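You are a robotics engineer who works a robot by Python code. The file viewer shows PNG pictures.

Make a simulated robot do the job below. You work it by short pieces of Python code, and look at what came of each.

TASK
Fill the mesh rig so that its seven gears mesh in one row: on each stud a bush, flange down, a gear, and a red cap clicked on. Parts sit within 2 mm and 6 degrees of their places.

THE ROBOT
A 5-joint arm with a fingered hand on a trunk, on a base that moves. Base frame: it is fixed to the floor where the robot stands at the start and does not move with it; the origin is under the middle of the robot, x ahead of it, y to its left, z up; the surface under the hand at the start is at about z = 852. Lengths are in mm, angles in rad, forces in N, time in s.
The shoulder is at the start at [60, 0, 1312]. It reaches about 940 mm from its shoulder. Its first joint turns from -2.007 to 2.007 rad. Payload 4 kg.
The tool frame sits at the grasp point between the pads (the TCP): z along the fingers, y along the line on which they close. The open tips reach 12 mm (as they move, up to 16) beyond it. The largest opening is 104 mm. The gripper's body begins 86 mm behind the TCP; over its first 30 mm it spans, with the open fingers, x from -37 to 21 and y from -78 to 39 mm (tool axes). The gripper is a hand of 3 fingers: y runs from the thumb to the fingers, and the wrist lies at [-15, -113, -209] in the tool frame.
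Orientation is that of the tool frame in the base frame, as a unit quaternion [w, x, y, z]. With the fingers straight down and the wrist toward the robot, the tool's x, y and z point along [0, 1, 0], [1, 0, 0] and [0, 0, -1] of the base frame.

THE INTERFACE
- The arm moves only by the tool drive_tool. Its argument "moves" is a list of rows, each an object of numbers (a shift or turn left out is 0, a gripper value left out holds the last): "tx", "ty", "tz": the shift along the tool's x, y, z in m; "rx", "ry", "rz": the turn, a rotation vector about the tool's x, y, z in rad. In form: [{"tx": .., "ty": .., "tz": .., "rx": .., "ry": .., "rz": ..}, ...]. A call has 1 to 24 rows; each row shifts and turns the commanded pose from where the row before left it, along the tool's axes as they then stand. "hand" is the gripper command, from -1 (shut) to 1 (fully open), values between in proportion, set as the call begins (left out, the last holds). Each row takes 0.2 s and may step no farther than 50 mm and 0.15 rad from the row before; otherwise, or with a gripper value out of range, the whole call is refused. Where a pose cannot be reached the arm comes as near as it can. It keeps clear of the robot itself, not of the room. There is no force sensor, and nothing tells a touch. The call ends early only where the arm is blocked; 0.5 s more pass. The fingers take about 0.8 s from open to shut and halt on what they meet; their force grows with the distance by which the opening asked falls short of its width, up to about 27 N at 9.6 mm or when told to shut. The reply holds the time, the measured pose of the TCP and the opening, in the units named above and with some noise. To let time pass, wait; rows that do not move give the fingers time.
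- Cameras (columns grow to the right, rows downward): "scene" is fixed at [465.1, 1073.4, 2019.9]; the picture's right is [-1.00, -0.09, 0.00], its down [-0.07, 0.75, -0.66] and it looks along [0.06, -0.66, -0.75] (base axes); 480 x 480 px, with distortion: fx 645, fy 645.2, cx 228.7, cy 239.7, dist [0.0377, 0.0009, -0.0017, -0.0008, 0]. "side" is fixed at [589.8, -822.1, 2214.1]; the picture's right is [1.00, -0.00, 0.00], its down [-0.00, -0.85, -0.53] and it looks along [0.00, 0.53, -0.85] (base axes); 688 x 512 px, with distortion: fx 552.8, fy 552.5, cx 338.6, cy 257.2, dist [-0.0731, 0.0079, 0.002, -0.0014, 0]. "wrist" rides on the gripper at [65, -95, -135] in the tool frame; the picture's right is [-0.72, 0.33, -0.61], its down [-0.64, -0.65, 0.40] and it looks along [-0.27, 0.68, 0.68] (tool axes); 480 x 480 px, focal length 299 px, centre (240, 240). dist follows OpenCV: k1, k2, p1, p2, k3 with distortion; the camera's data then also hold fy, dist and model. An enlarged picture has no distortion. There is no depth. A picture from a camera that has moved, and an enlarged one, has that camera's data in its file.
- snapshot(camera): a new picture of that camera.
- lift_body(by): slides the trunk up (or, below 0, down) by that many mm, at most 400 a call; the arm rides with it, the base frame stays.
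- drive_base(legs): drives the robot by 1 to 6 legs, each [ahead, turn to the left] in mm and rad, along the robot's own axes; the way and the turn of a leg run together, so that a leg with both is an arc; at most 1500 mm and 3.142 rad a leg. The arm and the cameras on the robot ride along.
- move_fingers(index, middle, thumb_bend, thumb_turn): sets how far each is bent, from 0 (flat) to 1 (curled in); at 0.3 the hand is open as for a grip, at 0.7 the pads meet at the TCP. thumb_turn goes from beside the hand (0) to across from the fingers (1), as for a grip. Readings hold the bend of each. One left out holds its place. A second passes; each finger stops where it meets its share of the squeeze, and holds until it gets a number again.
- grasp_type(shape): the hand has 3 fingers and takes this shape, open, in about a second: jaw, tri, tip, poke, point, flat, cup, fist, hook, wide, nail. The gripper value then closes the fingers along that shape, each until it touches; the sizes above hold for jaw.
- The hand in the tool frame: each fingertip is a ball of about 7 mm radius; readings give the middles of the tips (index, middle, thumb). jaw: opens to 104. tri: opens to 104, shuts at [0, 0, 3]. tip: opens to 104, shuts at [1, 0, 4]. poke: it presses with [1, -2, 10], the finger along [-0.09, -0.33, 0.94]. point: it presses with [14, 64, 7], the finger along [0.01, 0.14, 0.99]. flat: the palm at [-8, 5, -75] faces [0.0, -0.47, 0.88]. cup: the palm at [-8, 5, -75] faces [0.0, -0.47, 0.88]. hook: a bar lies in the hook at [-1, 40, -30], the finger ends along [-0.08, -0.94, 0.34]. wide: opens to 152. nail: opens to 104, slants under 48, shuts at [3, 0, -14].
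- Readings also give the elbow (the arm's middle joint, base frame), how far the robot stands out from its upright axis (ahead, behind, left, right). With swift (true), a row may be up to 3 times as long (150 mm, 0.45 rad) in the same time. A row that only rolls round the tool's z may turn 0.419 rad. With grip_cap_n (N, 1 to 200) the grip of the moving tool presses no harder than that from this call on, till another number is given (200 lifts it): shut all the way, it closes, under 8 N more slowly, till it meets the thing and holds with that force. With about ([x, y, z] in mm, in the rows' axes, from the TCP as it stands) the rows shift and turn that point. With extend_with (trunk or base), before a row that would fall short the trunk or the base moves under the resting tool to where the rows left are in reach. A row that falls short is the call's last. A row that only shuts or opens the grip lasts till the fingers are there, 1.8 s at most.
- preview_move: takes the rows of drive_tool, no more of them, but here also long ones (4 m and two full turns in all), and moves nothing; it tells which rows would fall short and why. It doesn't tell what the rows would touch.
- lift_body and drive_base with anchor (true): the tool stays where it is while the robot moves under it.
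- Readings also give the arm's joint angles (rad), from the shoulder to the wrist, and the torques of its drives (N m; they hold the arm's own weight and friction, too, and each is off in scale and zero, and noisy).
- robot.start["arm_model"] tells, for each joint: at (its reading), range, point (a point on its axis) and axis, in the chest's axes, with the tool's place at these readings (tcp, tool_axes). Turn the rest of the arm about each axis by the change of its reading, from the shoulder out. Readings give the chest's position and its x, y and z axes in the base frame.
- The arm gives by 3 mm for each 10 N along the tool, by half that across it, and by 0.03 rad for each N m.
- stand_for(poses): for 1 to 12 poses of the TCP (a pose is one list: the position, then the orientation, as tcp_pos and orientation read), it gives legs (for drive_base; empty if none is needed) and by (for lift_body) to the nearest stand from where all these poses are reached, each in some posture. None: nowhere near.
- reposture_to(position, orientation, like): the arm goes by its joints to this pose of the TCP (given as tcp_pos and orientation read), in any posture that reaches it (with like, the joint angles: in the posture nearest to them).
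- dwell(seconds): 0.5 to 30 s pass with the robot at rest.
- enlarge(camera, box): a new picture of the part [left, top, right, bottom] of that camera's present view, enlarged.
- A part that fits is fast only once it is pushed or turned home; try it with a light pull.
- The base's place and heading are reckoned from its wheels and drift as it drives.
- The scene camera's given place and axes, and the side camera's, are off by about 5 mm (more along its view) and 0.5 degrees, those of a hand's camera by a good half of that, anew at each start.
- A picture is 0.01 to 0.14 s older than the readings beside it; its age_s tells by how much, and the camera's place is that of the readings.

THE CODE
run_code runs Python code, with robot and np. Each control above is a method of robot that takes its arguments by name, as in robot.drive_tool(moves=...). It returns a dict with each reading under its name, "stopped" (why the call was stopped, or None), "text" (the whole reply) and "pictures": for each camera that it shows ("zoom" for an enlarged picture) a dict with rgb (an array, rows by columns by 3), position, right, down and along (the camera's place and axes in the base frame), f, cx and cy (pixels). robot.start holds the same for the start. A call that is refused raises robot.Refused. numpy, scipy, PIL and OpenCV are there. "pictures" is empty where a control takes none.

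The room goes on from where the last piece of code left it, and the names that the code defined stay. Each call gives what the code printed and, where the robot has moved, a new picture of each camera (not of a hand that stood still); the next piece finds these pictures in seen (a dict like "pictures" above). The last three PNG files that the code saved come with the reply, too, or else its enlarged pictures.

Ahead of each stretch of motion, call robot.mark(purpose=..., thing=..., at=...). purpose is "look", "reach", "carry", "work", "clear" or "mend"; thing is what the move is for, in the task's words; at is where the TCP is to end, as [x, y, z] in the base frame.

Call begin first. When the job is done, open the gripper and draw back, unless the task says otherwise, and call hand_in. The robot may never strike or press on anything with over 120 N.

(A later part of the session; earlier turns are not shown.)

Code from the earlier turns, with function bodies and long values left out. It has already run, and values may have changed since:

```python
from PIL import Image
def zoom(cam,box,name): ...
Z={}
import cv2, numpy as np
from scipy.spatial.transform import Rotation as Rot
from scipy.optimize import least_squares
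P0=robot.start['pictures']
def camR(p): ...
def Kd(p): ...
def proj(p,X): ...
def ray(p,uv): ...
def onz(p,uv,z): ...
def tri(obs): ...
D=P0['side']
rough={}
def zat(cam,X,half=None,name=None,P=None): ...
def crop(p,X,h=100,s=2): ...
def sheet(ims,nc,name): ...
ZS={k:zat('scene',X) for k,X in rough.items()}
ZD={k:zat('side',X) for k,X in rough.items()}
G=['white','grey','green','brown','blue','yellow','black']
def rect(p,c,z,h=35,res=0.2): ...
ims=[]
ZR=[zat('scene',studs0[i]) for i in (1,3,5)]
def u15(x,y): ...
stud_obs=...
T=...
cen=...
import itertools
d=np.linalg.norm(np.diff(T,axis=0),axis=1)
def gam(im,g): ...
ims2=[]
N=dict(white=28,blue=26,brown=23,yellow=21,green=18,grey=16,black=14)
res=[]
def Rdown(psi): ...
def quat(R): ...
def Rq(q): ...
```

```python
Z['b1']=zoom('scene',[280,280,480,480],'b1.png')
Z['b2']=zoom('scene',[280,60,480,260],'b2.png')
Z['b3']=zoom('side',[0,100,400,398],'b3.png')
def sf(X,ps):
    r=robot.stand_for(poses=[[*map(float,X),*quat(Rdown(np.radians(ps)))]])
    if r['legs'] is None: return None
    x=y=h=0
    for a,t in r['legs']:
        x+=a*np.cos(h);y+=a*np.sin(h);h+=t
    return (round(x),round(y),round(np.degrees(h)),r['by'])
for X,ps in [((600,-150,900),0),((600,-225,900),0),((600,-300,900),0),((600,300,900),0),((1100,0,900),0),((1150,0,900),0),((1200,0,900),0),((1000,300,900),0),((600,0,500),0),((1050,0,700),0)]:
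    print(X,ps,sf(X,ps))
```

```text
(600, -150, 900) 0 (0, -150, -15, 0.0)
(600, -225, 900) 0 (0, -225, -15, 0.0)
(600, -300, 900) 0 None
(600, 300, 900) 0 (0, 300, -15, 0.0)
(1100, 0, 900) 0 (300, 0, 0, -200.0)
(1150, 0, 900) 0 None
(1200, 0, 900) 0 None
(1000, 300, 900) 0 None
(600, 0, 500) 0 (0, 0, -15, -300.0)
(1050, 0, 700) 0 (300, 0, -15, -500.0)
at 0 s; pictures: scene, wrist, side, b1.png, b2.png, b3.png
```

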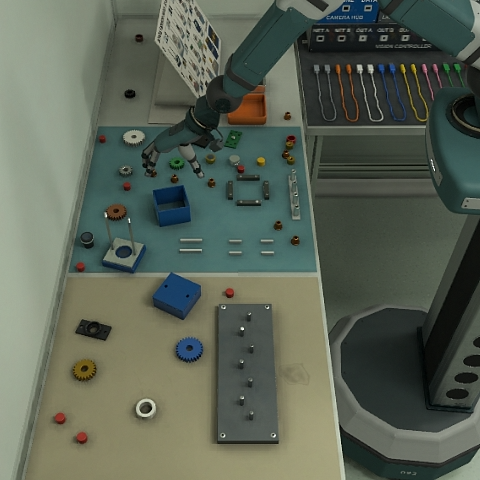

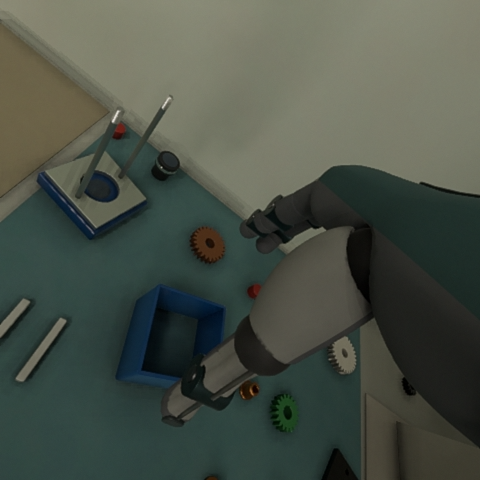

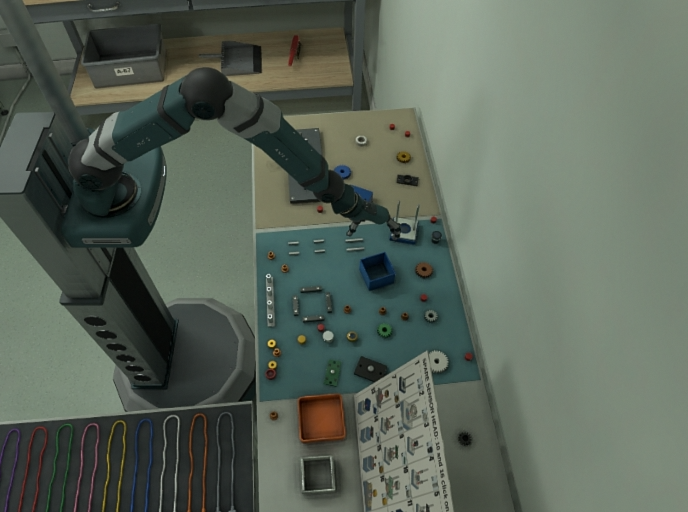

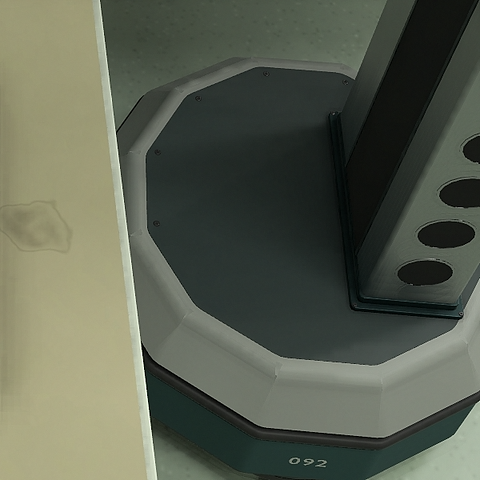

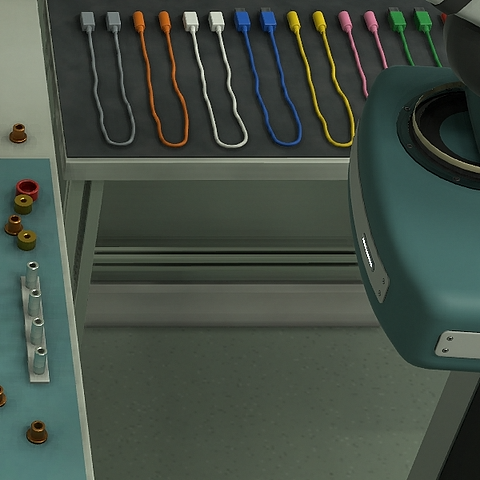

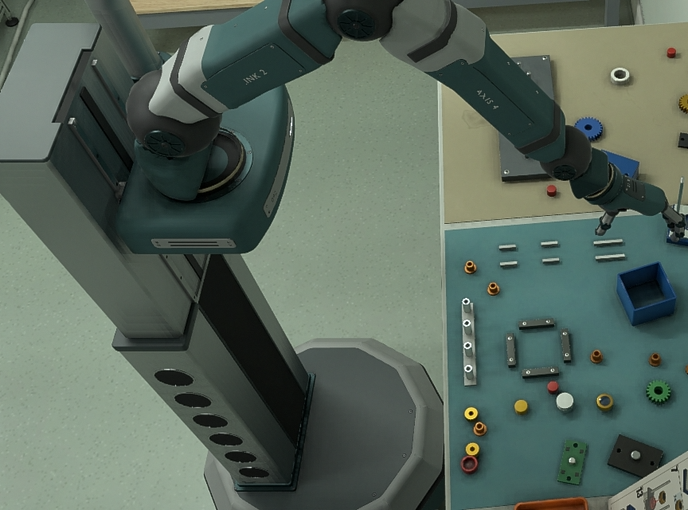

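```python
B=['b1','b2','b3','b4','b5','b6','b7'];C=['c1','c2','c3','c4','c5','c6','c7']
sheet([crop(ZS[k],rough[k],50,3.2) for k in B]+[crop(ZS['c5'],rough['c5'],50,3.2)]+[crop(ZD[k],rough[k],40,4) for k in B]+[crop(ZD['c5'],rough['c5'],40,4)],4,'bs.png')
def u(p,x,y): return (p,(x,y))
print('column plate',tri([(Z['b1'],(352,308)),(Z['b3'],(313,374))]),tri([(Z['b1'],(332,113)),(Z['b3'],(297,489))]))
print('chest',onz(Z['b3'],[(252,253),(293,140),(288,88),(118,250)],1205))
print('side table corner',tri([(Z['b2'],(66,158)),(D,(251,404))]))
```

```text
column plate (array([-47.18, 130.54, 237.32]), [np.float64(3.3655708927268755), np.float64(3.365570892726851)]) (array([ -43.51, -152.61,  244.21]), [np.float64(3.2802163250878955), np.float64(3.2802163250876415)])
chest [[ 154.92 -159.6  1205.  ]
 [ 176.53   33.78 1205.  ]
 [ 152.2   134.34 1205.  ]
 [ -23.03 -154.77 1205.  ]]
side table corner (array([ 370.17, -397.69,  847.9 ]), [np.float64(0.17694428582802418), np.float64(0.17694428582811944)])
at 0 s; pictures: bs.png
```

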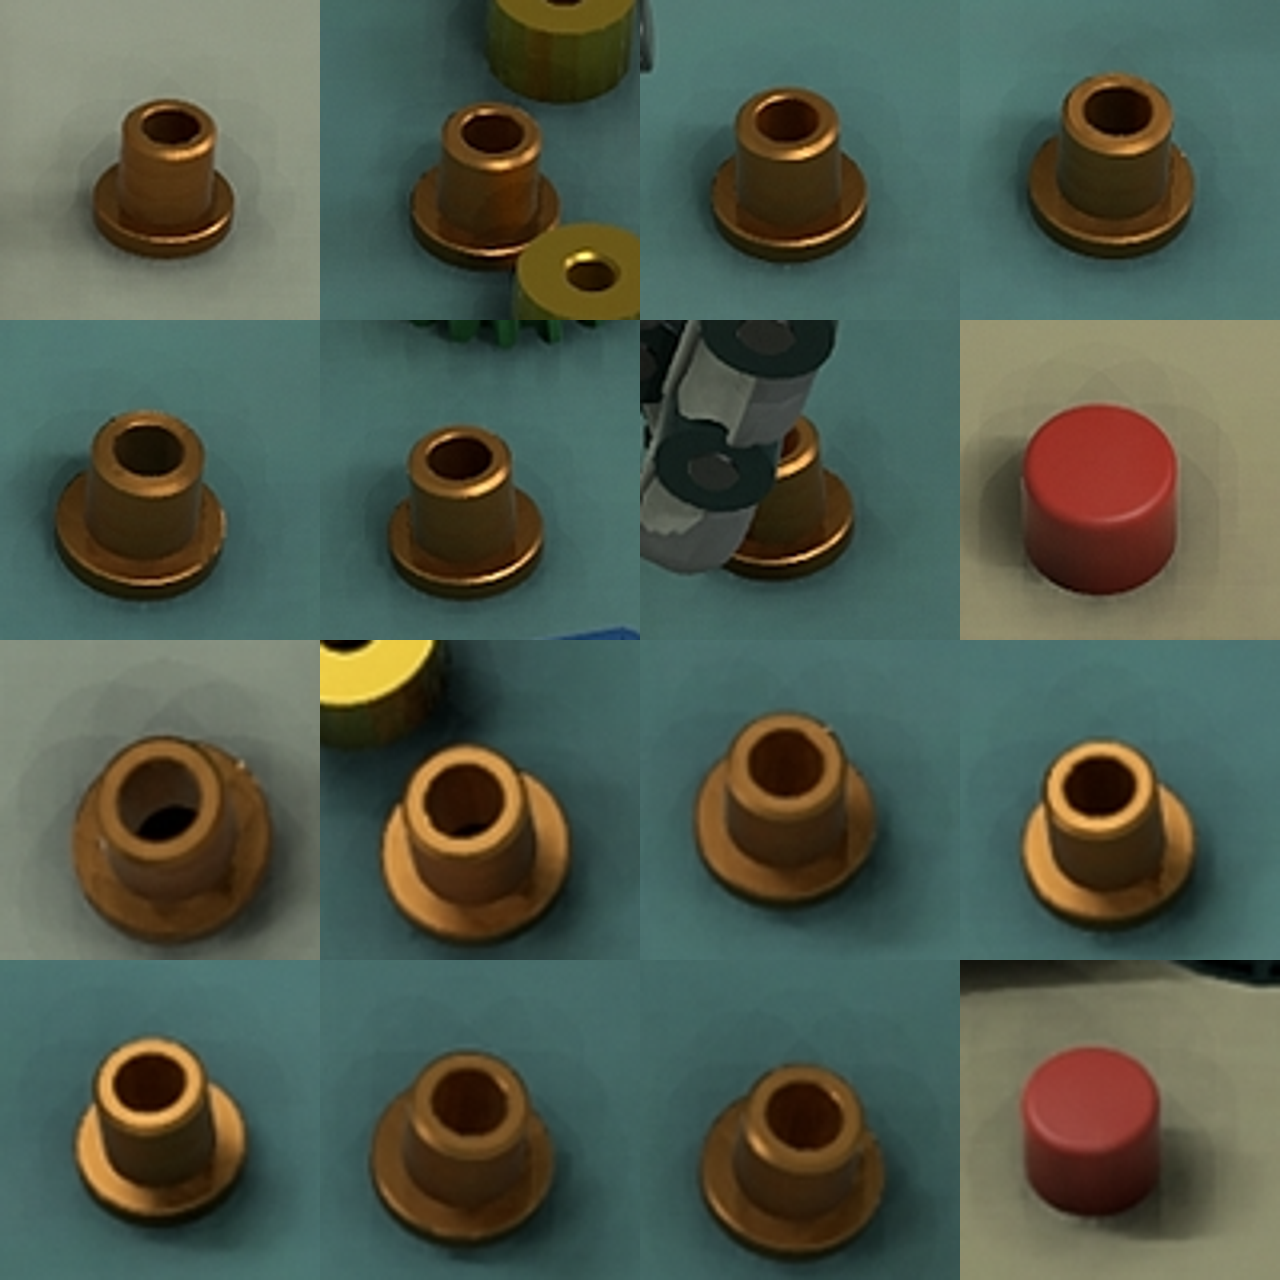

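```python
rs=[robot.snapshot(camera='wrist') for i in range(8)]
print(rs[0].keys())
np.set_printoptions(precision=4,suppress=True,linewidth=170)
for r in rs:
    p=r['pictures']['wrist']; print(r.get('time_s'),r.get('tcp_pos'),r.get('orientation'),p['position'],p['along'],p['right'],r.get('joint angles'))
W0=rs[0]['pictures']['wrist']
ZW={k:zat('wrist',rough[k],P={'wrist':W0}) for k in ['brown','green','white','c2','c3','b6']}
sheet([Image.fromarray(p['rgb']) for p in ZW.values()],3,'w.png')
print({a:b for a,b in ZW['brown'].items() if a!='rgb'})
```

```text
dict_keys(['stopped', 'text', 'taken', 'pictures'])
None None None [ 588.7   80.8 1154.8] [ 0.684  -0.2685 -0.6782] [ 0.3259 -0.7192  0.6135] None
None None None [ 588.7   80.8 1154.8] [ 0.684  -0.2685 -0.6782] [ 0.3259 -0.7192  0.6135] None
None None None [ 588.7   80.8 1154.8] [ 0.684  -0.2685 -0.6782] [ 0.3259 -0.7192  0.6135] None
None None None [ 588.7   80.8 1154.8] [ 0.684  -0.2685 -0.6782] [ 0.3259 -0.7192  0.6135] None
None None None [ 588.7   80.8 1154.8] [ 0.684  -0.2685 -0.6782] [ 0.3259 -0.7192  0.6135] None
None None None [ 588.7   80.8 1154.8] [ 0.684  -0.2685 -0.6782] [ 0.3259 -0.7192  0.6135] None
None None None [ 588.7   80.8 1154.8] [ 0.684  -0.2685 -0.6782] [ 0.3259 -0.7192  0.6135] None
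None None None [ 588.7   80.8 1154.8] [ 0.684  -0.2685 -0.6782] [ 0.3259 -0.7192  0.6135] None
{'position': array([ 588.7,   80.8, 1154.8]), 'right': array([ 0.3259, -0.7192,  0.6135]), 'down': array([-0.6526, -0.6407, -0.4045]), 'along': array([ 0.684 , -0.2685, -0.6782]), 'f': 1792.4, 'cx': 400.8, 'cy': 178.2, 'age_s': 0.027}
at 0 s; pictures: w.png
```

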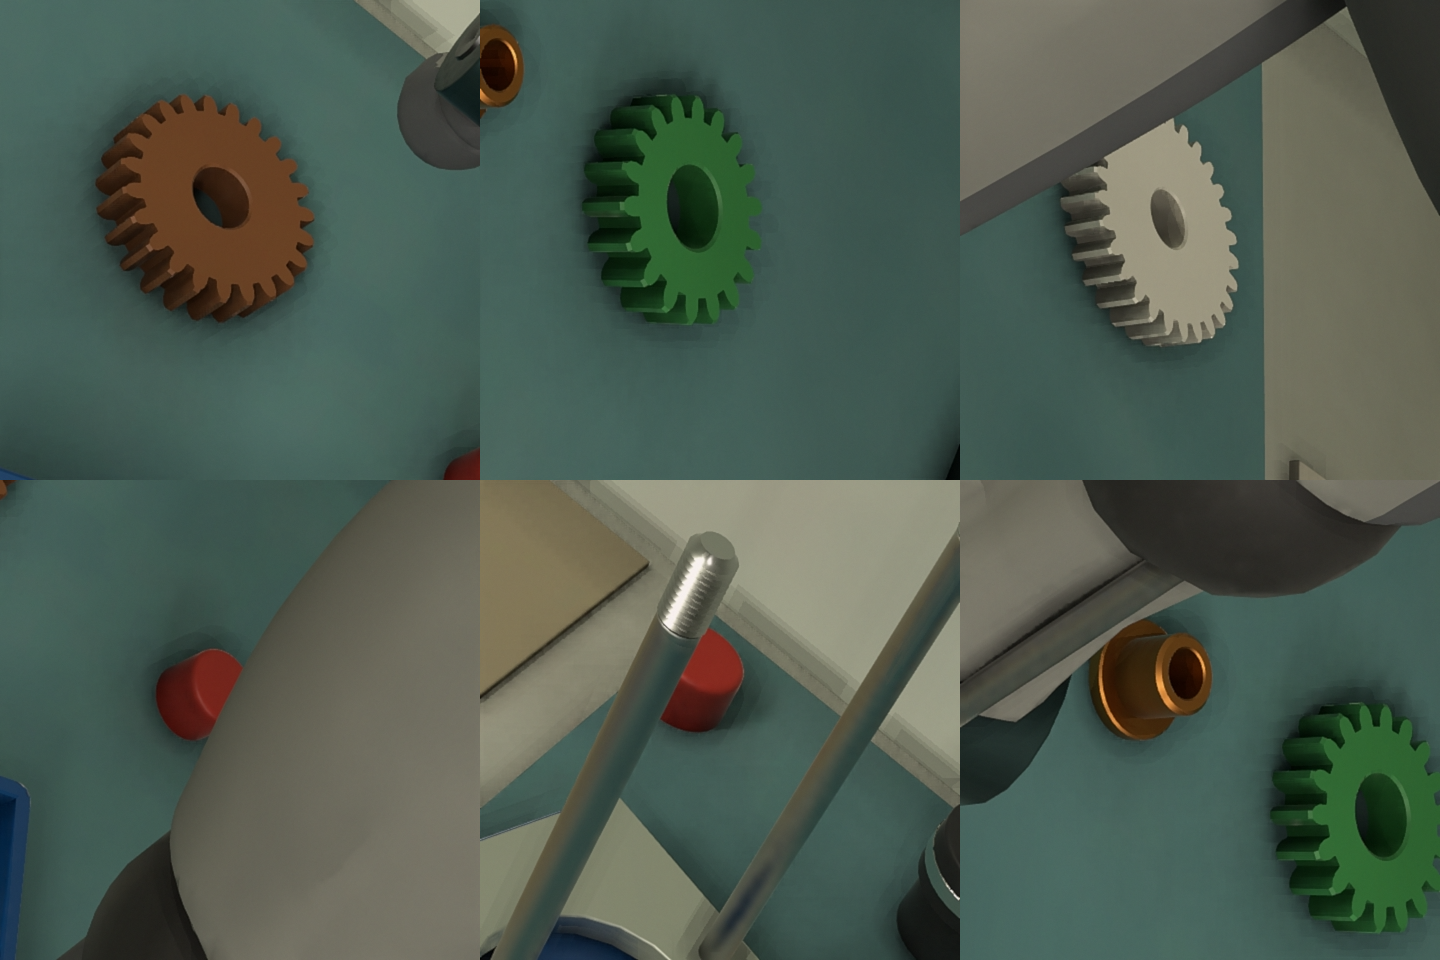

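```python
src=r'''
from scipy.spatial import ConvexHull
from scipy import ndimage as ndi
def pj(p,X):
    Xc=(np.atleast_2d(X)-p['position'])@p.setdefault('_R',camR(p)).T
    return np.c_[p['f']*Xc[:,0]/Xc[:,2]+p['cx']-.5,p['f']*Xc[:,1]/Xc[:,2]+p['cy']-.5]
DIM=dict(bh=16.,bf=2.8,ch=13.,gh=12.,sh=26.,bore=7.35)
def pieces(kind):
    d=DIM
    if kind=='bush': return [[(10.2,0),(10.5,.3),(10.5,d['bf']-.3),(10.2,d['bf'])],[(7,d['bf']),(7,d['bh']-.8),(6.3,d['bh'])]]
    if kind=='cap': return [[(8.4,0),(8.85,.2),(9,.7),(9,d['ch']-.7),(8.85,d['ch']-.2),(8.4,d['ch'])]]
    if kind=='studtop': return [[(4,d['sh']-1.3),(2.7,d['sh'])]]
TH=np.linspace(0,2*np.pi,72,endpoint=False)
def rings(pc): return np.vstack([np.c_[r*np.cos(TH),r*np.sin(TH),np.full(len(TH),z)] for r,z in pc])
def sil(p,kind,pose,step):
    R,t=pose; out=[];hulls=[]
    for pc in pieces(kind):
        L=rings(pc);uv=pj(p,L@R.T+t);h=ConvexHull(uv);hulls.append((L,uv,h))
    for i,(L,uv,h) in enumerate(hulls):
        v=h.vertices;v=np.r_[v,v[0]];U=uv[v];s=np.r_[0,np.cumsum(np.linalg.norm(np.diff(U,axis=0),axis=1))]
        ss=np.arange(0,s[-1],step);P3=np.c_[[np.interp(ss,s,L[v][:,k]) for k in range(3)]].T
        j=np.clip(np.searchsorted(s,ss,'right')-1,0,len(s)-2);T=U[j+1]-U[j];T/=np.linalg.norm(T,axis=1,keepdims=True)+1e-9
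        n=np.c_[T[:,1],-T[:,0]];q=pj(p,P3@R.T+t);keep=np.ones(len(q),bool)
        for k,(L2,uv2,h2) in enumerate(hulls):
            if k!=i: keep&=(q@h2.equations[:,:2].T+h2.equations[:,2]).max(1)>1.5
        out.append((P3[keep],n[keep]))
    return np.vstack([o[0] for o in out]),np.vstack([o[1] for o in out])
TOOTH=[(-2.3,1.5),(-1.0,1.55),(0,1.4),(0.9,1.0),(1.6,.5)]
def gearpoly(n):
    pts=[]
    for i in range(n):
        a0=2*np.pi*i/n
        for dr,w in TOOTH: pts.append((n+dr,a0-w/(n+dr)))
        for dr,w in TOOTH[::-1]: pts.append((n+dr,a0+w/(n+dr)))
    r,a=np.array(pts).T; return np.c_[r*np.cos(a),r*np.sin(a),np.full(len(r),DIM['gh'])]
def gsil(p,n,pose,bore=True):
    R,t=pose;Ls=[gearpoly(n)]
    if bore: Ls.append(np.c_[7.6*np.cos(-TH),7.6*np.sin(-TH),np.full(len(TH),DIM['gh'])])
    Ps=[];Ns=[]
    for L in Ls:
        L2=np.roll(L,-1,0);M=(L+L2)/2;T=L2-L;n3=np.c_[T[:,1],-T[:,0],0*T[:,0]]
        a=pj(p,L@R.T+t);b=pj(p,L2@R.T+t);T2=b-a;T2/=np.linalg.norm(T2,axis=1,keepdims=True);nn=np.c_[T2[:,1],-T2[:,0]]
        sg=np.sign(((pj(p,(M+.01*n3)@R.T+t)-pj(p,M@R.T+t))*nn).sum(1));Ps.append(M);Ns.append(nn*sg[:,None])
    return np.vstack(Ps),np.vstack(Ns)
def samp(F,uv): return ndi.map_coordinates(F,[uv[...,1],uv[...,0]],order=1,mode='nearest')
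def feat(p,kind,pose=None):
    a=cv2.GaussianBlur(p['rgb'].astype('f'),(0,0),0.8);r,g,b=a[...,0],a[...,1],a[...,2]
    if kind=='bush': return np.clip((r-0.5*(g+b))/(r+g+b+40)*4,-.1,.6)/.6
    if kind=='cap': return np.clip((r-g)/(r+g+b+30)*3,0,.7)/.7
    if kind=='studtop': return np.clip(a.mean(2),0,150)/50
    n=kind;R,t=pose;rr=(7.9+n-2.4)/2
    uv=pj(p,np.c_[rr*np.cos(TH),rr*np.sin(TH),np.full(len(TH),DIM['gh'])]@R.T+t)
    ok=(uv>0).all(1)&(uv[:,0]<a.shape[1])&(uv[:,1]<a.shape[0])
    c=p.get('gcol'); c=np.median(np.c_[[samp(a[...,k],uv[ok]) for k in range(3)]].T,0) if c is None else c
    dd=np.linalg.norm(a-c,axis=2)/(np.linalg.norm(c)*.3+8); return 1-np.clip(dd,0,1)
def mkpose(x): return Rot.from_rotvec([x[4],x[5],0]).as_matrix()@Rot.from_rotvec([0,0,x[3]]).as_matrix(),np.array(x[:3])
def fit(pics,kind,x0,free=(0,1),rng=(4,2.5,1.5,.8,.6),prior=None,thr=.12):
    """x = base centre xyz, yaw, tilt x, tilt y; rng in mm"""
    if isinstance(pics,dict): pics=[pics]
    x=np.r_[np.array(x0,float),np.zeros(6-len(x0))];free=list(free)
    for rg in rng:
        pose=mkpose(x);obs=[]
        for p in pics:
            sc=p['f']/((pose[1]-p['position'])@np.array(p['along']))
            F=feat(p,kind,pose)
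            L,n=(sil(p,kind,pose,max(1.5,.35*sc)) if isinstance(kind,str) else gsil(p,kind,pose,p.get('bore',True)))
            q=pj(p,L@pose[0].T+pose[1]);w=max(1.,.15*sc);k=max(rg*sc,2.5);s=np.arange(-k,k+.01,.25)
            U=q[:,None]+s[None,:,None]*n[:,None]
            g=samp(F,U-w*n[:,None])-samp(F,U+w*n[:,None])
            gw=g*(1-.3*(s/k)**2)
            j=gw.argmax(1);gm=g[np.arange(len(j)),j]
            ww=np.clip(g-.7*gm[:,None],0,None)*(np.abs(s[None]-s[j][:,None])<2*w+1);so=(ww*s).sum(1)/(ww.sum(1)+1e-9)
            H,W=F.shape;ok=(gm>thr)&(j>0)&(j<len(s)-1)&(q>3).all(1)&(q[:,0]<W-4)&(q[:,1]<H-4)
            if 'mask' in p: ok&=samp(p['mask'].astype('f'),q+so[:,None]*n)<.1
            obs.append((p,L[ok],n[ok],(q+so[:,None]*n)[ok],sc,np.sqrt(np.clip(gm[ok],0,.6)/.6),len(ok)))
        def res(v):
            y=x.copy();y[free]=v;R,t=mkpose(y)
            r=[((pj(p,L@R.T+t)-e)*n).sum(1)/sc*wt for p,L,n,e,sc,wt,_ in obs if len(L)]
            if prior: r.append(np.array([(y[i]-m)/sg*.15 for i,(m,sg) in prior.items()]))
            return np.concatenate(r)
        so=least_squares(res,x[free],loss='cauchy',f_scale=max(.12,rg*.15),x_scale=[1 if i<3 else .05 for i in free]);x[free]=so.x
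    r=res(so.x);info=dict(n=[(len(o[1]),o[6]) for o in obs],med=round(float(np.median(np.abs(r))),3),obs=obs)
    return x,info
def show(p,kind,x,info=None,size=360,pad=1.35,g=.8):
    pose=mkpose(np.r_[x,np.zeros(6-len(x))]);L,n=(sil(p,kind,pose,2) if isinstance(kind,str) else gsil(p,kind,pose))
    q=pj(p,L@pose[0].T+pose[1]);c=(q.min(0)+q.max(0))/2;h=(q.max(0)-q.min(0)).max()/2*pad;s=size/2/h
    M=np.array([[s,0,size/2-s*c[0]],[0,s,size/2-s*c[1]]]);im=cv2.warpAffine(gam(p['rgb'],g),M,(size,size),flags=cv2.INTER_CUBIC)
    for u in q@M[:,:2].T+M[:,2]: cv2.circle(im,(int(round(u[0])),int(round(u[1]))),1,(0,255,255),-1)
    return Image.fromarray(im)
def gphase(p,n,c):
    F=feat(p,n,(np.eye(3),np.array(c[:3],float)));th=np.linspace(0,2*np.pi,720,endpoint=False);z=0
    for r in (n-1,n,n+.7):
        uv=pj(p,np.c_[c[0]+r*np.cos(th),c[1]+r*np.sin(th),np.full(720,c[2]+DIM['gh'])]);z+=(samp(F,uv)*np.exp(1j*n*th)).sum()
    return np.angle(z)/n,abs(z)
def gfind(p,n,c,span=4,step=.5):
    """search centre and phase by the teeth's harmonic"""
    F=feat(p,n,(np.eye(3),np.array(c[:3],float)));th=np.linspace(0,2*np.pi,360,endpoint=False);best=(0,)
    for dx in np.arange(-span,span+.01,step):
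        for dy in np.arange(-span,span+.01,step):
            z=0
            for r in (n-1,n+.5):
                uv=pj(p,np.c_[c[0]+dx+r*np.cos(th),c[1]+dy+r*np.sin(th),np.full(360,c[2]+DIM['gh'])]);z+=(samp(F,uv)*np.exp(1j*n*th)).sum()
            if abs(z)>best[0]: best=(abs(z),c[0]+dx,c[1]+dy,np.angle(z)/n)
    return np.array([best[1],best[2],c[2],best[3]])
def gfit(p,n,c,span=4,free=(0,1,3),**kw):
    p0=p[0] if isinstance(p,list) else p
    return fit(p,n,gfind(p0,n,c,span),free=free,rng=(.9,.7,.5,.5),**kw)
'''
exec(src)
np.set_printoptions(precision=2,suppress=True,linewidth=170)
ims=[];FS={};FD={}
for Zs,FF in((ZS,FS),(ZD,FD)):
    for k in B+C:
        kind='bush' if k[0]=='b' else 'cap'; p=Zs[k]
        c=onz(p,proj(p,rough[k]),860)[0];c[2]=852
        x,info=fit(p,kind,c,rng=(7,5,3,1.5,.8,.6));FF[k]=x;ims.append(show(p,kind,x,size=200));print(k,x[:3],info['n'],info['med'])
sheet(ims,7,'f.png')
ims=[]
for Zs,FF in((ZS,FS),(ZD,FD)):
    for k in G:
        p=Zs[k];c=onz(p,proj(p,rough[k]),864)[0];c[2]=852
        x,info=gfit(p,N[k],c,span=6);FF[k]=x;ims.append(show(p,N[k],x,size=300,pad=1.15));print(k,x[:3],np.degrees(x[3]).round(1),info['n'],info['med'])
sheet(ims,5,'g.png')
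```

```text
b1 [ 428.41 -424.91  852.  ] [(98, 98)] 0.142
b2 [ 428.23 -260.3   852.  ] [(88, 101)] 0.102
b3 [ 616.86 -132.2   852.  ] [(105, 105)] 0.085
b4 [438.76   1.82 852.  ] [(113, 113)] 0.082
b5 [395.95  46.79 852.  ] [(114, 114)] 0.084
b6 [ 714.35 -138.57  852.  ] [(106, 106)] 0.09
b7 [ 774.74 -155.83  852.  ] [(59, 105)] 0.085
c1 [ 934.88 -277.16  852.  ] [(97, 97)] 0.192
c2 [831.68 -98.95 852.  ] [(103, 103)] 0.152
c3 [887.2  173.17 852.  ] [(116, 116)] 0.098
c4 [ 544.58 -189.49  852.  ] [(100, 100)] 0.109
c5 [538.69 216.78 852.  ] [(118, 118)] 0.093
c6 [836.35 542.47 852.  ] [(139, 139)] 0.085
c7 [785.64 577.18 852.  ] [(142, 142)] 0.089
b1 [ 430.09 -429.02  852.  ] [(85, 85)] 0.056
b2 [ 428.45 -262.82  852.  ] [(93, 93)] 0.059
b3 [ 613.86 -135.51  852.  ] [(92, 92)] 0.131
b4 [436.43  -5.19 852.  ] [(91, 91)] 0.089
b5 [393.84  38.82 852.  ] [(90, 90)] 0.103
b6 [ 710.59 -141.06  852.  ] [(94, 94)] 0.204
b7 [ 770.54 -157.73  852.  ] [(94, 94)] 0.167
c1 [ 930.32 -276.82  852.  ] [(98, 98)] 0.11
c2 [ 826.47 -102.5   852.  ] [(93, 93)] 0.19
c3 [878.81 165.08 852.  ] [(86, 86)] 0.263
c4 [ 542.99 -193.21  852.  ] [(88, 95)] 0.142
c5 [533.58 205.38 852.  ] [(85, 85)] 0.143
c6 [824.41 526.18 852.  ] [(77, 77)] 0.114
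c7 [774.02 559.79 852.  ] [(77, 77)] 0.107
white [ 848.89 -289.59  852.  ] -5.9 [(351, 352)] 0.139
grey [ 846.05 -156.03  852.  ] 9.8 [(232, 232)] 0.153
green [ 716.09 -197.44  852.  ] -5.4 [(251, 252)] 0.161
brown [840.81  -6.28 852.  ] 5.0 [(302, 302)] 0.12
blue [609.39 369.38 852.  ] 2.6 [(331, 332)] 0.135
yellow [812.35 433.17 852.  ] -2.5 [(114, 282)] 0.304
black [ 898.04 -488.02  852.  ] 7.7 [(212, 212)] 0.209
white [ 845.21 -289.92  852.  ] -5.3 [(292, 352)] 0.158
grey [ 841.03 -158.58  852.  ] 10.3 [(232, 232)] 0.13
green [ 713.   -200.42  852.  ] -4.7 [(252, 252)] 0.15
brown [834.58 -11.96 852.  ] 5.6 [(302, 302)] 0.176
blue [602.17 354.47 852.  ] 3.0 [(268, 332)] 0.226
yellow [804.27 420.41 852.  ] 6.5 [(282, 282)] 0.16
black [ 896.14 -488.16  852.  ] 8.9 [(202, 212)] 0.226
at 0 s; pictures: f.png, g.png
```

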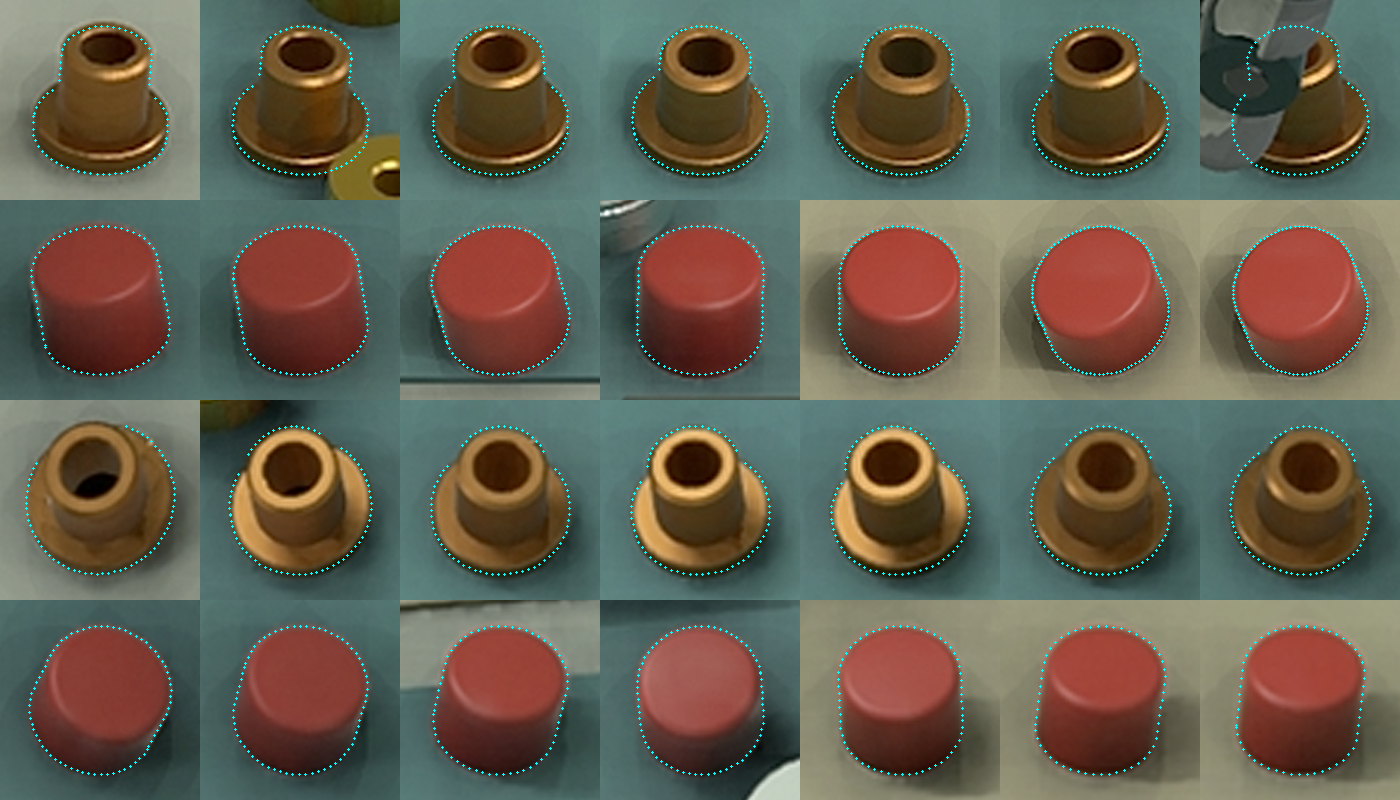

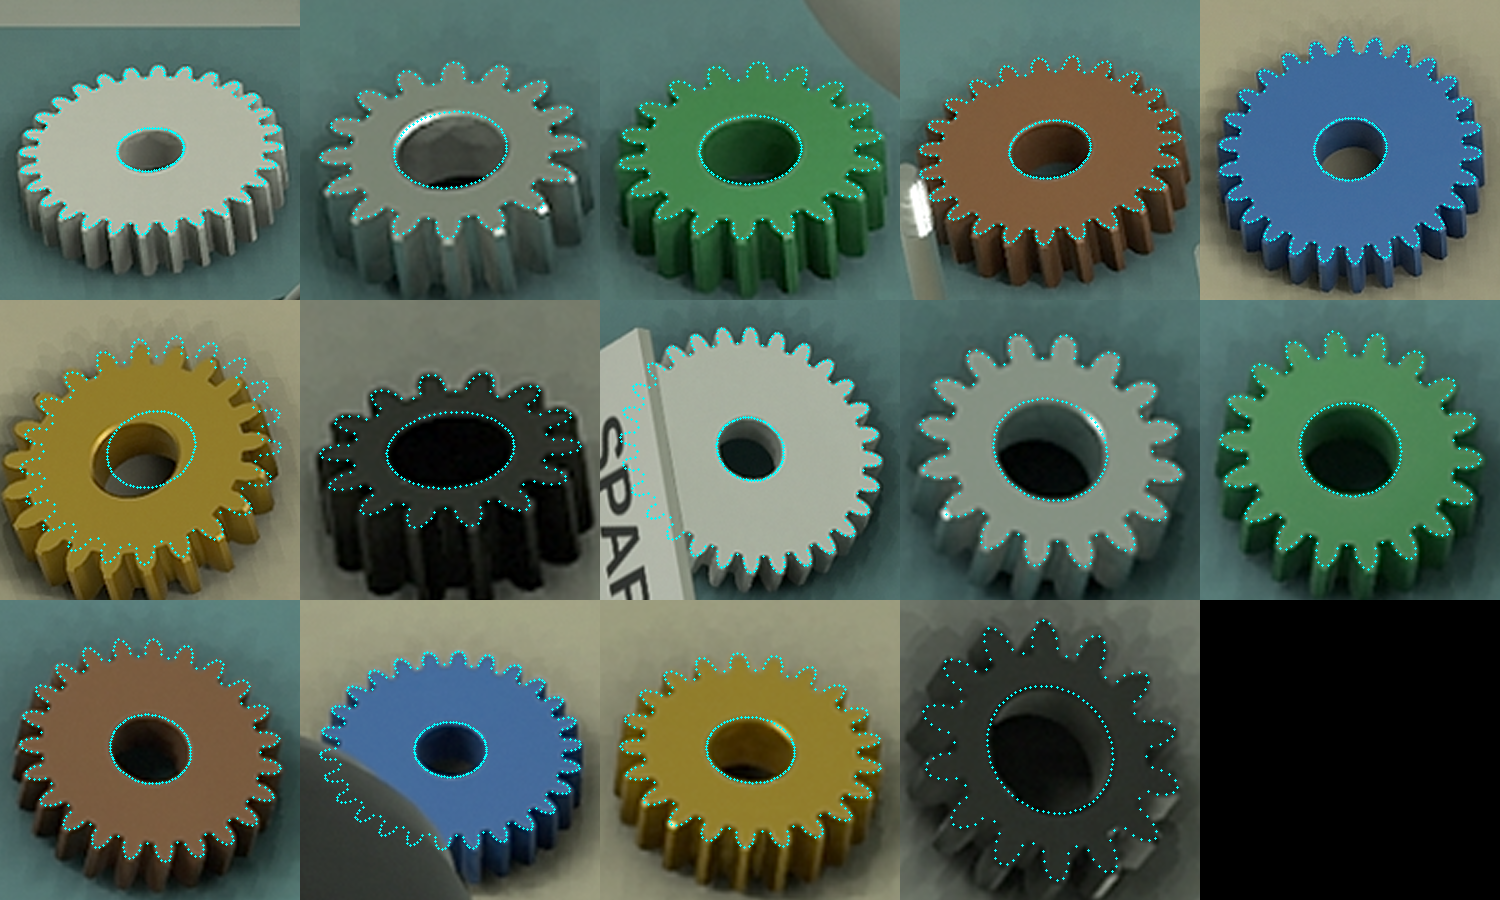

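```python
x,info=gfit(ZS['yellow'],21,[816,436,852],span=3);FS['yellow']=x;print(x,info['n'],info['med'])
st=robot.start
Rt=Rq(st['orientation']);Tt=np.array(st['tcp_pos'])
tips=np.array(st['fingertips'])@Rt.T+Tt
print(tips)
def circ(p,X,r,im,col=(0,255,255),s=1):
    v=X-p['position'];dd=np.linalg.norm(v);v/=dd;a=np.cross(v,[0.1,.2,1]);a/=np.linalg.norm(a);b=np.cross(v,a)
    for q in pj(p,X+r*(np.outer(np.cos(TH[::2]),a)+np.outer(np.sin(TH[::2]),b))): cv2.circle(im,(int(round((q[0]+.5)*s-.5)),int(round((q[1]+.5)*s-.5))),1,col,-1)
ZT={};ims=[]
for cam,PP in(('wrist',{'wrist':W0}),('scene',P0),('side',P0)):
    for nm,X in(('f',tips[:2].mean(0)),('t',tips[2])):
        p=zat(cam,X,P=PP);ZT[cam,nm]=p;im=gam(p['rgb'],.7).copy()
        for t in tips: circ(p,t,7,im)
        H,W=im.shape[:2];ims.append(Image.fromarray(im[H//2-240:H//2+240,W//2-240:W//2+240]))
sheet([ims[i] for i in (0,2,4,1,3,5)],3,'t.png')
```

```text
[814.82 435.22 852.     0.11   0.     0.  ] [(281, 282)] 0.17
[[ 742.09   23.29 1015.62]
 [ 742.42    5.3  1014.17]
 [ 625.     16.92 1016.9 ]]
at 0 s; pictures: t.png
```

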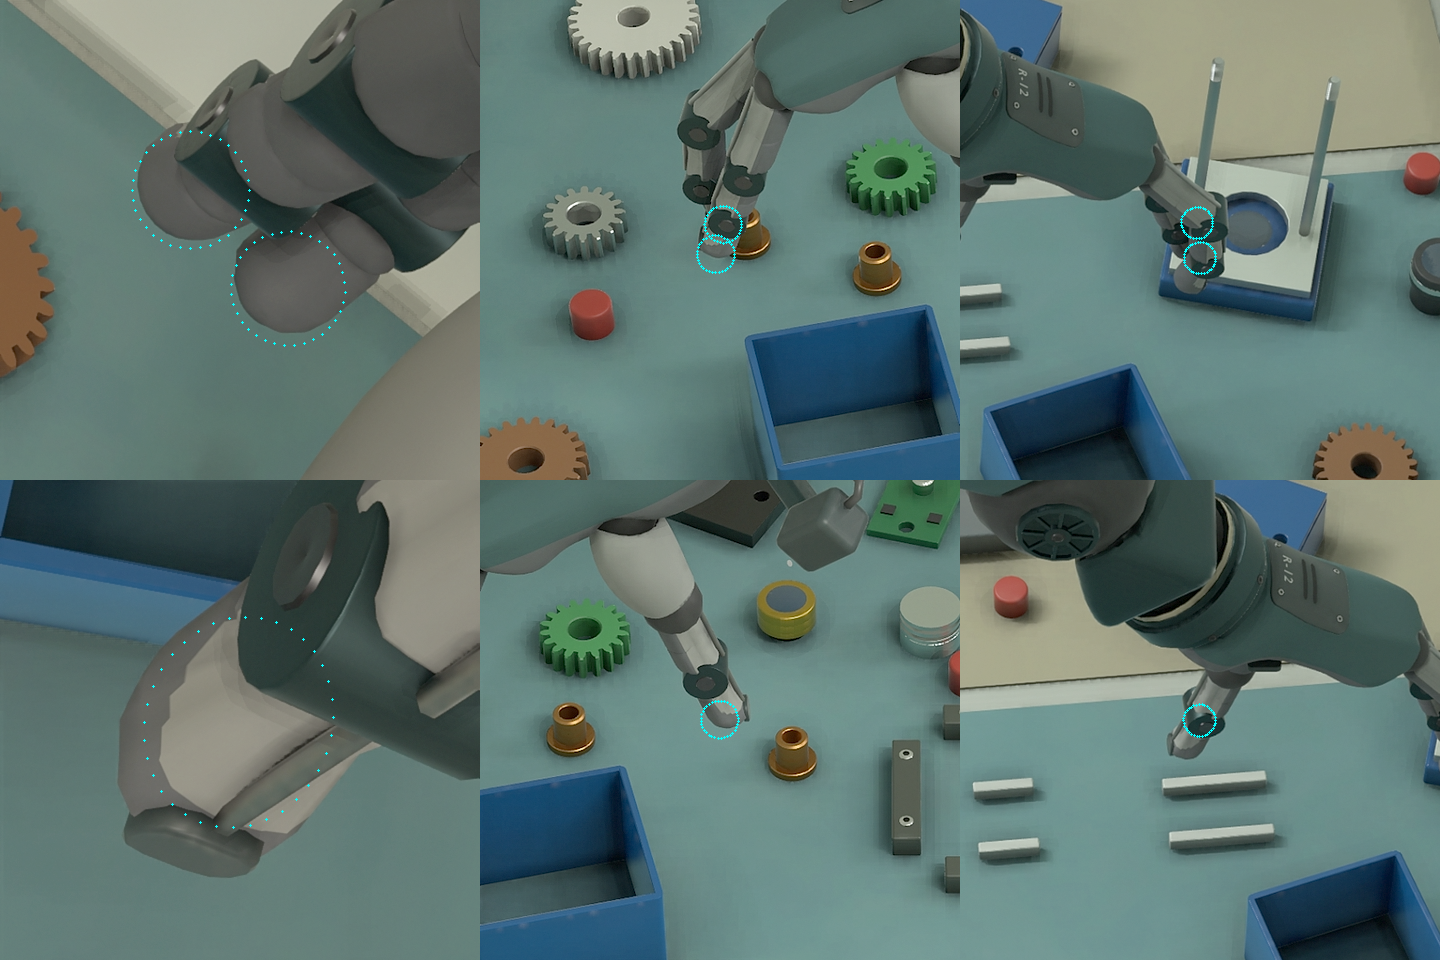

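```python
KIND={**{k:'bush' for k in B},**{k:'cap' for k in C},**{k:N[k] for k in G}}
def href(kind): return {'bush':7.,'cap':6.5,'studtop':DIM['sh']-.65}.get(kind,DIM['gh'])
SURF={k:'mat' for k in KIND}
for k in ['b1','black']: SURF[k]='table'
for k in ['c5','c6','c7','blue','yellow']: SURF[k]='tan'
OBS=[] # (cam, poseid, pic nominal pose (pos,R), name, direction in camera frame, sigma rad)
def addobs(cam,pid,p,name,X,sig):
    R=camR(p0:=p.get('nom',p));pos=np.array(p0['position'],float)
    v=camR(p)@(np.array(X)-p['position']);dist=np.linalg.norm(v)
    OBS.append((cam,pid,pos,R,name,v/dist,sig/dist))
for k in KIND:
    addobs('scene',0,ZS[k],k,FS[k][:3]+[0,0,href(KIND[k])],.25)
    addobs('side',0,ZD[k],k,FD[k][:3]+[0,0,href(KIND[k])],.25)
ims=[]
for k in ['brown','green','white','c2','b6','c3']:
    p=ZW[k];c=np.r_[(FS[k][:2]+FD[k][:2])/2,852]
    if k in G: x,info=gfit(p,N[k],c,span=8,free=(0,1,3))
    else: x,info=fit(p,KIND[k],c,rng=(7,5,3,1.5,.8,.6))
    print(k,x[:4],info['n'],info['med']);ims.append(show(p,KIND[k],x))
    addobs('wrist',0,p,k,x[:3]+[0,0,href(KIND[k])],.15 if k not in('c2','c3') else .4)
sheet(ims,3,'f.png')
FIX={}
for i in range(3): FIX['tip0_%d'%i]=tips[i]
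def addpx(cam,pid,p,name,uv,sig,dist):
    v=ray(p,(uv[0]+.5,uv[1]+.5))[0];addobs(cam,pid,p,name,p['position']+v*dist,sig)
addpx('scene',0,ZT['scene','f'],'tip0_0',(237,248),1.2,1450)
addpx('scene',0,ZT['scene','t'],'tip0_2',(245,230),1.2,1450)
H,W=ZT['side','f']['rgb'].shape[:2];ox,oy=W//2-240,H//2-240
addpx('side',0,ZT['side','f'],'tip0_1',(230+ox,277+oy),1.2,1450)
addpx('side',0,ZT['side','t'],'tip0_2',(228+ox,261+oy),1.2,1450)
addpx('wrist',0,ZT['wrist','f'],'tip0_0',(193,184),.7,215)
addpx('wrist',0,ZT['wrist','f'],'tip0_1',(289,277),.7,215)
addpx('wrist',0,ZT['wrist','t'],'tip0_2',(226,248),.7,155)
PTS={k:np.r_[(FS[k][:2]+FD[k][:2])/2] for k in KIND}
for i,(p,uv) in enumerate(stud_obs):
    k='s%d'%(i+1);KIND[k]='studtop';SURF[k]='plate'
    c=onz(p,uv,888)[0];c[2]=862
    x,info=fit(p,'studtop',c,rng=(1.5,1,.6,.6));FS[k]=x;PTS[k]=x[:2];ims.append(show(p,'studtop',x,size=360,pad=2))
    addobs('scene',0,p,k,x[:3]+[0,0,href('studtop')],.2)
sheet(ims[6:],4,'g.png')
src=r'''
CAL=dict(scene=np.zeros(6),side=np.zeros(6),wrist=np.zeros(6));ZSURF=dict(mat=852.,table=851.,tan=853.,plate=862.);PN={}
def BA(verbose=True):
    names=sorted({o[4] for o in OBS if o[4] not in FIX});pids=sorted({o[1] for o in OBS if o[0]=='wrist'});sn=list(ZSURF)
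    x0=np.r_[CAL['scene'],CAL['side'],CAL['wrist'],[ZSURF[s] for s in sn],np.concatenate([PTS[k] for k in names]),np.concatenate([PN.get(i,np.zeros(6)) for i in pids])]
    a=18+len(sn);b=a+2*len(names)
    ci=np.array([['scene','side','wrist'].index(o[0]) for o in OBS]);pi=np.array([pids.index(o[1]) if o[0]=='wrist' else -1 for o in OBS])
    pos=np.array([o[2] for o in OBS]);R=np.array([o[3] for o in OBS]);V=np.array([o[5] for o in OBS]);sg=np.array([o[6] for o in OBS])
    ni=np.array([names.index(o[4]) if o[4] not in FIX else -1 for o in OBS]);fx=np.array([FIX.get(o[4],np.zeros(3)) for o in OBS])
    si=np.array([sn.index(SURF[k]) for k in names]);hh=np.array([href(KIND[k]) for k in names])
    def res(x,full=False):
        c=x[:18].reshape(3,6);zs=x[18:a];P=np.c_[x[a:b].reshape(-1,2),zs[si]+hh];pn=np.vstack([x[b:].reshape(-1,6),np.zeros(6)])
        X=np.where(ni[:,None]>=0,P[ni],fx);d=c[ci]+pn[pi]*(ni>=0)[:,None]
        v=np.einsum('nij,nj->ni',R,X-pos)-d[:,:3];v=Rot.from_rotvec(-d[:,3:]*1e-3).apply(v);v/=np.linalg.norm(v,axis=1,keepdims=True)
        e=(v-V)/sg[:,None]
        if full: return e
        e=e/np.sqrt(np.sqrt(1+(e**2).sum(1,keepdims=True)/4))
        pr=np.r_[c[0]/[5,5,9,9,9,9],c[1]/[5,5,9,9,9,9],c[2]/[3,3,4,5,5,5],(pn[:-1]/[.25,.25,.25,1.5,1.5,1.5]).ravel(),(zs[0]-852)/1.5,(zs[0]-zs[1]-1)/2,(zs[2]-zs[0])/3,(zs[3]-zs[2]-10)/4]
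        return np.r_[e.ravel(),pr]
    so=least_squares(res,x0);x=so.x;cov=np.linalg.inv(so.jac.T@so.jac);sd=np.sqrt(np.diag(cov))
    for i,k in enumerate(['scene','side','wrist']): CAL[k]=x[6*i:6*i+6]
    for i,s in enumerate(sn): ZSURF[s]=x[18+i]
    for i,k in enumerate(names): PTS[k]=x[a+2*i:a+2*i+2]
    for i,k in enumerate(pids): PN[k]=x[b+6*i:b+6*i+6]
    e=np.linalg.norm(res(x,True),axis=1)
    if verbose:
        for i,k in enumerate(CAL): print(k,CAL[k],'+-',sd[6*i:6*i+6])
        print({s:(round(ZSURF[s],2),round(sd[18+i],2)) for i,s in enumerate(sn)})
        print('rms',np.sqrt((e**2).mean()).round(2),'bad',[(o[0],o[1],o[4],round(v,1)) for o,v in zip(OBS,e) if v>3])
    return {k:sd[a+2*i:a+2*i+2] for i,k in enumerate(names)}
def cal(p,cam,pid=None):
    p0=p.get('nom',p);d=CAL[cam]+(PN.get(pid,0) if cam=='wrist' else 0);R=camR(p0)
    R2=Rot.from_rotvec(-d[3:]*1e-3).as_matrix()@R
    q={k:v for k,v in p.items() if k!='_R'};q.update(position=p0['position']+R.T@d[:3],right=R2[0],down=R2[1],along=R2[2],nom=p0);return q
def P3(k): return np.r_[PTS[k],ZSURF[SURF[k]]]
'''
exec(src)
sd=BA()
for k in PTS: print(k,P3(k),sd[k])
```

```text
brown [840.52  -1.94 852.    -0.05] [(100, 302)] 0.248
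green [ 718.44 -191.72  852.      0.08] [(81, 252)] 0.162
white [ 847.34 -281.93  852.      0.01] [(132, 352)] 0.293
c2 [831.84 -90.51 852.     0.  ] [(137, 192)] 0.106
b6 [ 715.42 -130.32  852.      0.  ] [(187, 212)] 0.077
c3 [889.18 173.21 852.     0.  ] [(50, 202)] 0.061
scene [ 0.85 -0.04  8.52 -2.62 -2.3   2.37] +- [2.96 1.68 5.22 0.96 1.78 2.24]
side [-6.38  1.09  1.47  7.31  7.77  6.91] +- [2.93 1.69 5.25 1.04 1.84 2.61]
wrist [ 0.68  2.19 -2.38  6.7  -2.91 -0.99] +- [0.67 0.87 1.11 3.13 2.44 2.4 ]
{'mat': (np.float64(851.94), np.float64(0.9)), 'table': (np.float64(849.59), np.float64(0.99)), 'tan': (np.float64(851.24), np.float64(0.97)), 'plate': (np.float64(861.24), np.float64(4.12))}
rms 1.8 bad [('wrist', 0, 'green', np.float64(9.5)), ('wrist', 0, 'c2', np.float64(6.1)), ('wrist', 0, 'c3', np.float64(4.0)), ('wrist', 0, 'tip0_2', np.float64(3.9))]
b1 [ 431.36 -416.69  849.59] [1.62 1.85]
b2 [ 431.4  -250.75  851.94] [1.32 1.4 ]
b3 [ 618.42 -124.53  851.94] [0.79 0.88]
b4 [441.82   8.31 851.94] [1.06 1.03]
b5 [399.45  52.96 851.94] [1.19 1.14]
b6 [ 715.29 -130.66  851.94] [0.76 0.81]
b7 [ 775.2  -148.3   851.94] [0.86 0.93]
c1 [ 934.14 -269.27  851.94] [1.35 1.41]
c2 [831.95 -92.73 851.94] [0.9  0.87]
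c3 [887.59 176.45 851.94] [1.08 1.02]
c4 [ 546.77 -181.59  851.94] [0.97 1.07]
c5 [541.18 220.35 851.24] [0.97 1.11]
c6 [837.32 542.91 851.24] [1.67 2.01]
c7 [786.91 577.42 851.24] [1.69 2.1 ]
white [ 848.58 -281.66  851.94] [1.19 1.35]
grey [ 846.   -149.4   851.94] [0.99 1.  ]
green [ 717.26 -190.52  851.94] [0.87 1.  ]
brown [840.91  -1.24 851.94] [0.87 0.73]
blue [611.56 371.09 851.24] [1.17 1.46]
yellow [815.82 436.18 851.24] [1.4  1.65]
black [ 898.01 -480.61  849.59] [1.68 2.  ]
s1 [494.24 290.31 861.24] [1.16 3.05]
s2 [506.32 329.71 861.24] [1.21 2.97]
s3 [483.44 367.7  861.24] [1.32 2.91]
s4 [501.16 405.99 861.24] [1.37 2.85]
s5 [481.09 445.44 861.24] [1.48 2.82]
s6 [494.69 485.43 861.24] [1.54 2.78]
s7 [474.76 514.12 861.24] [1.63 2.78]
at 0 s; pictures: f.png, g.png
```

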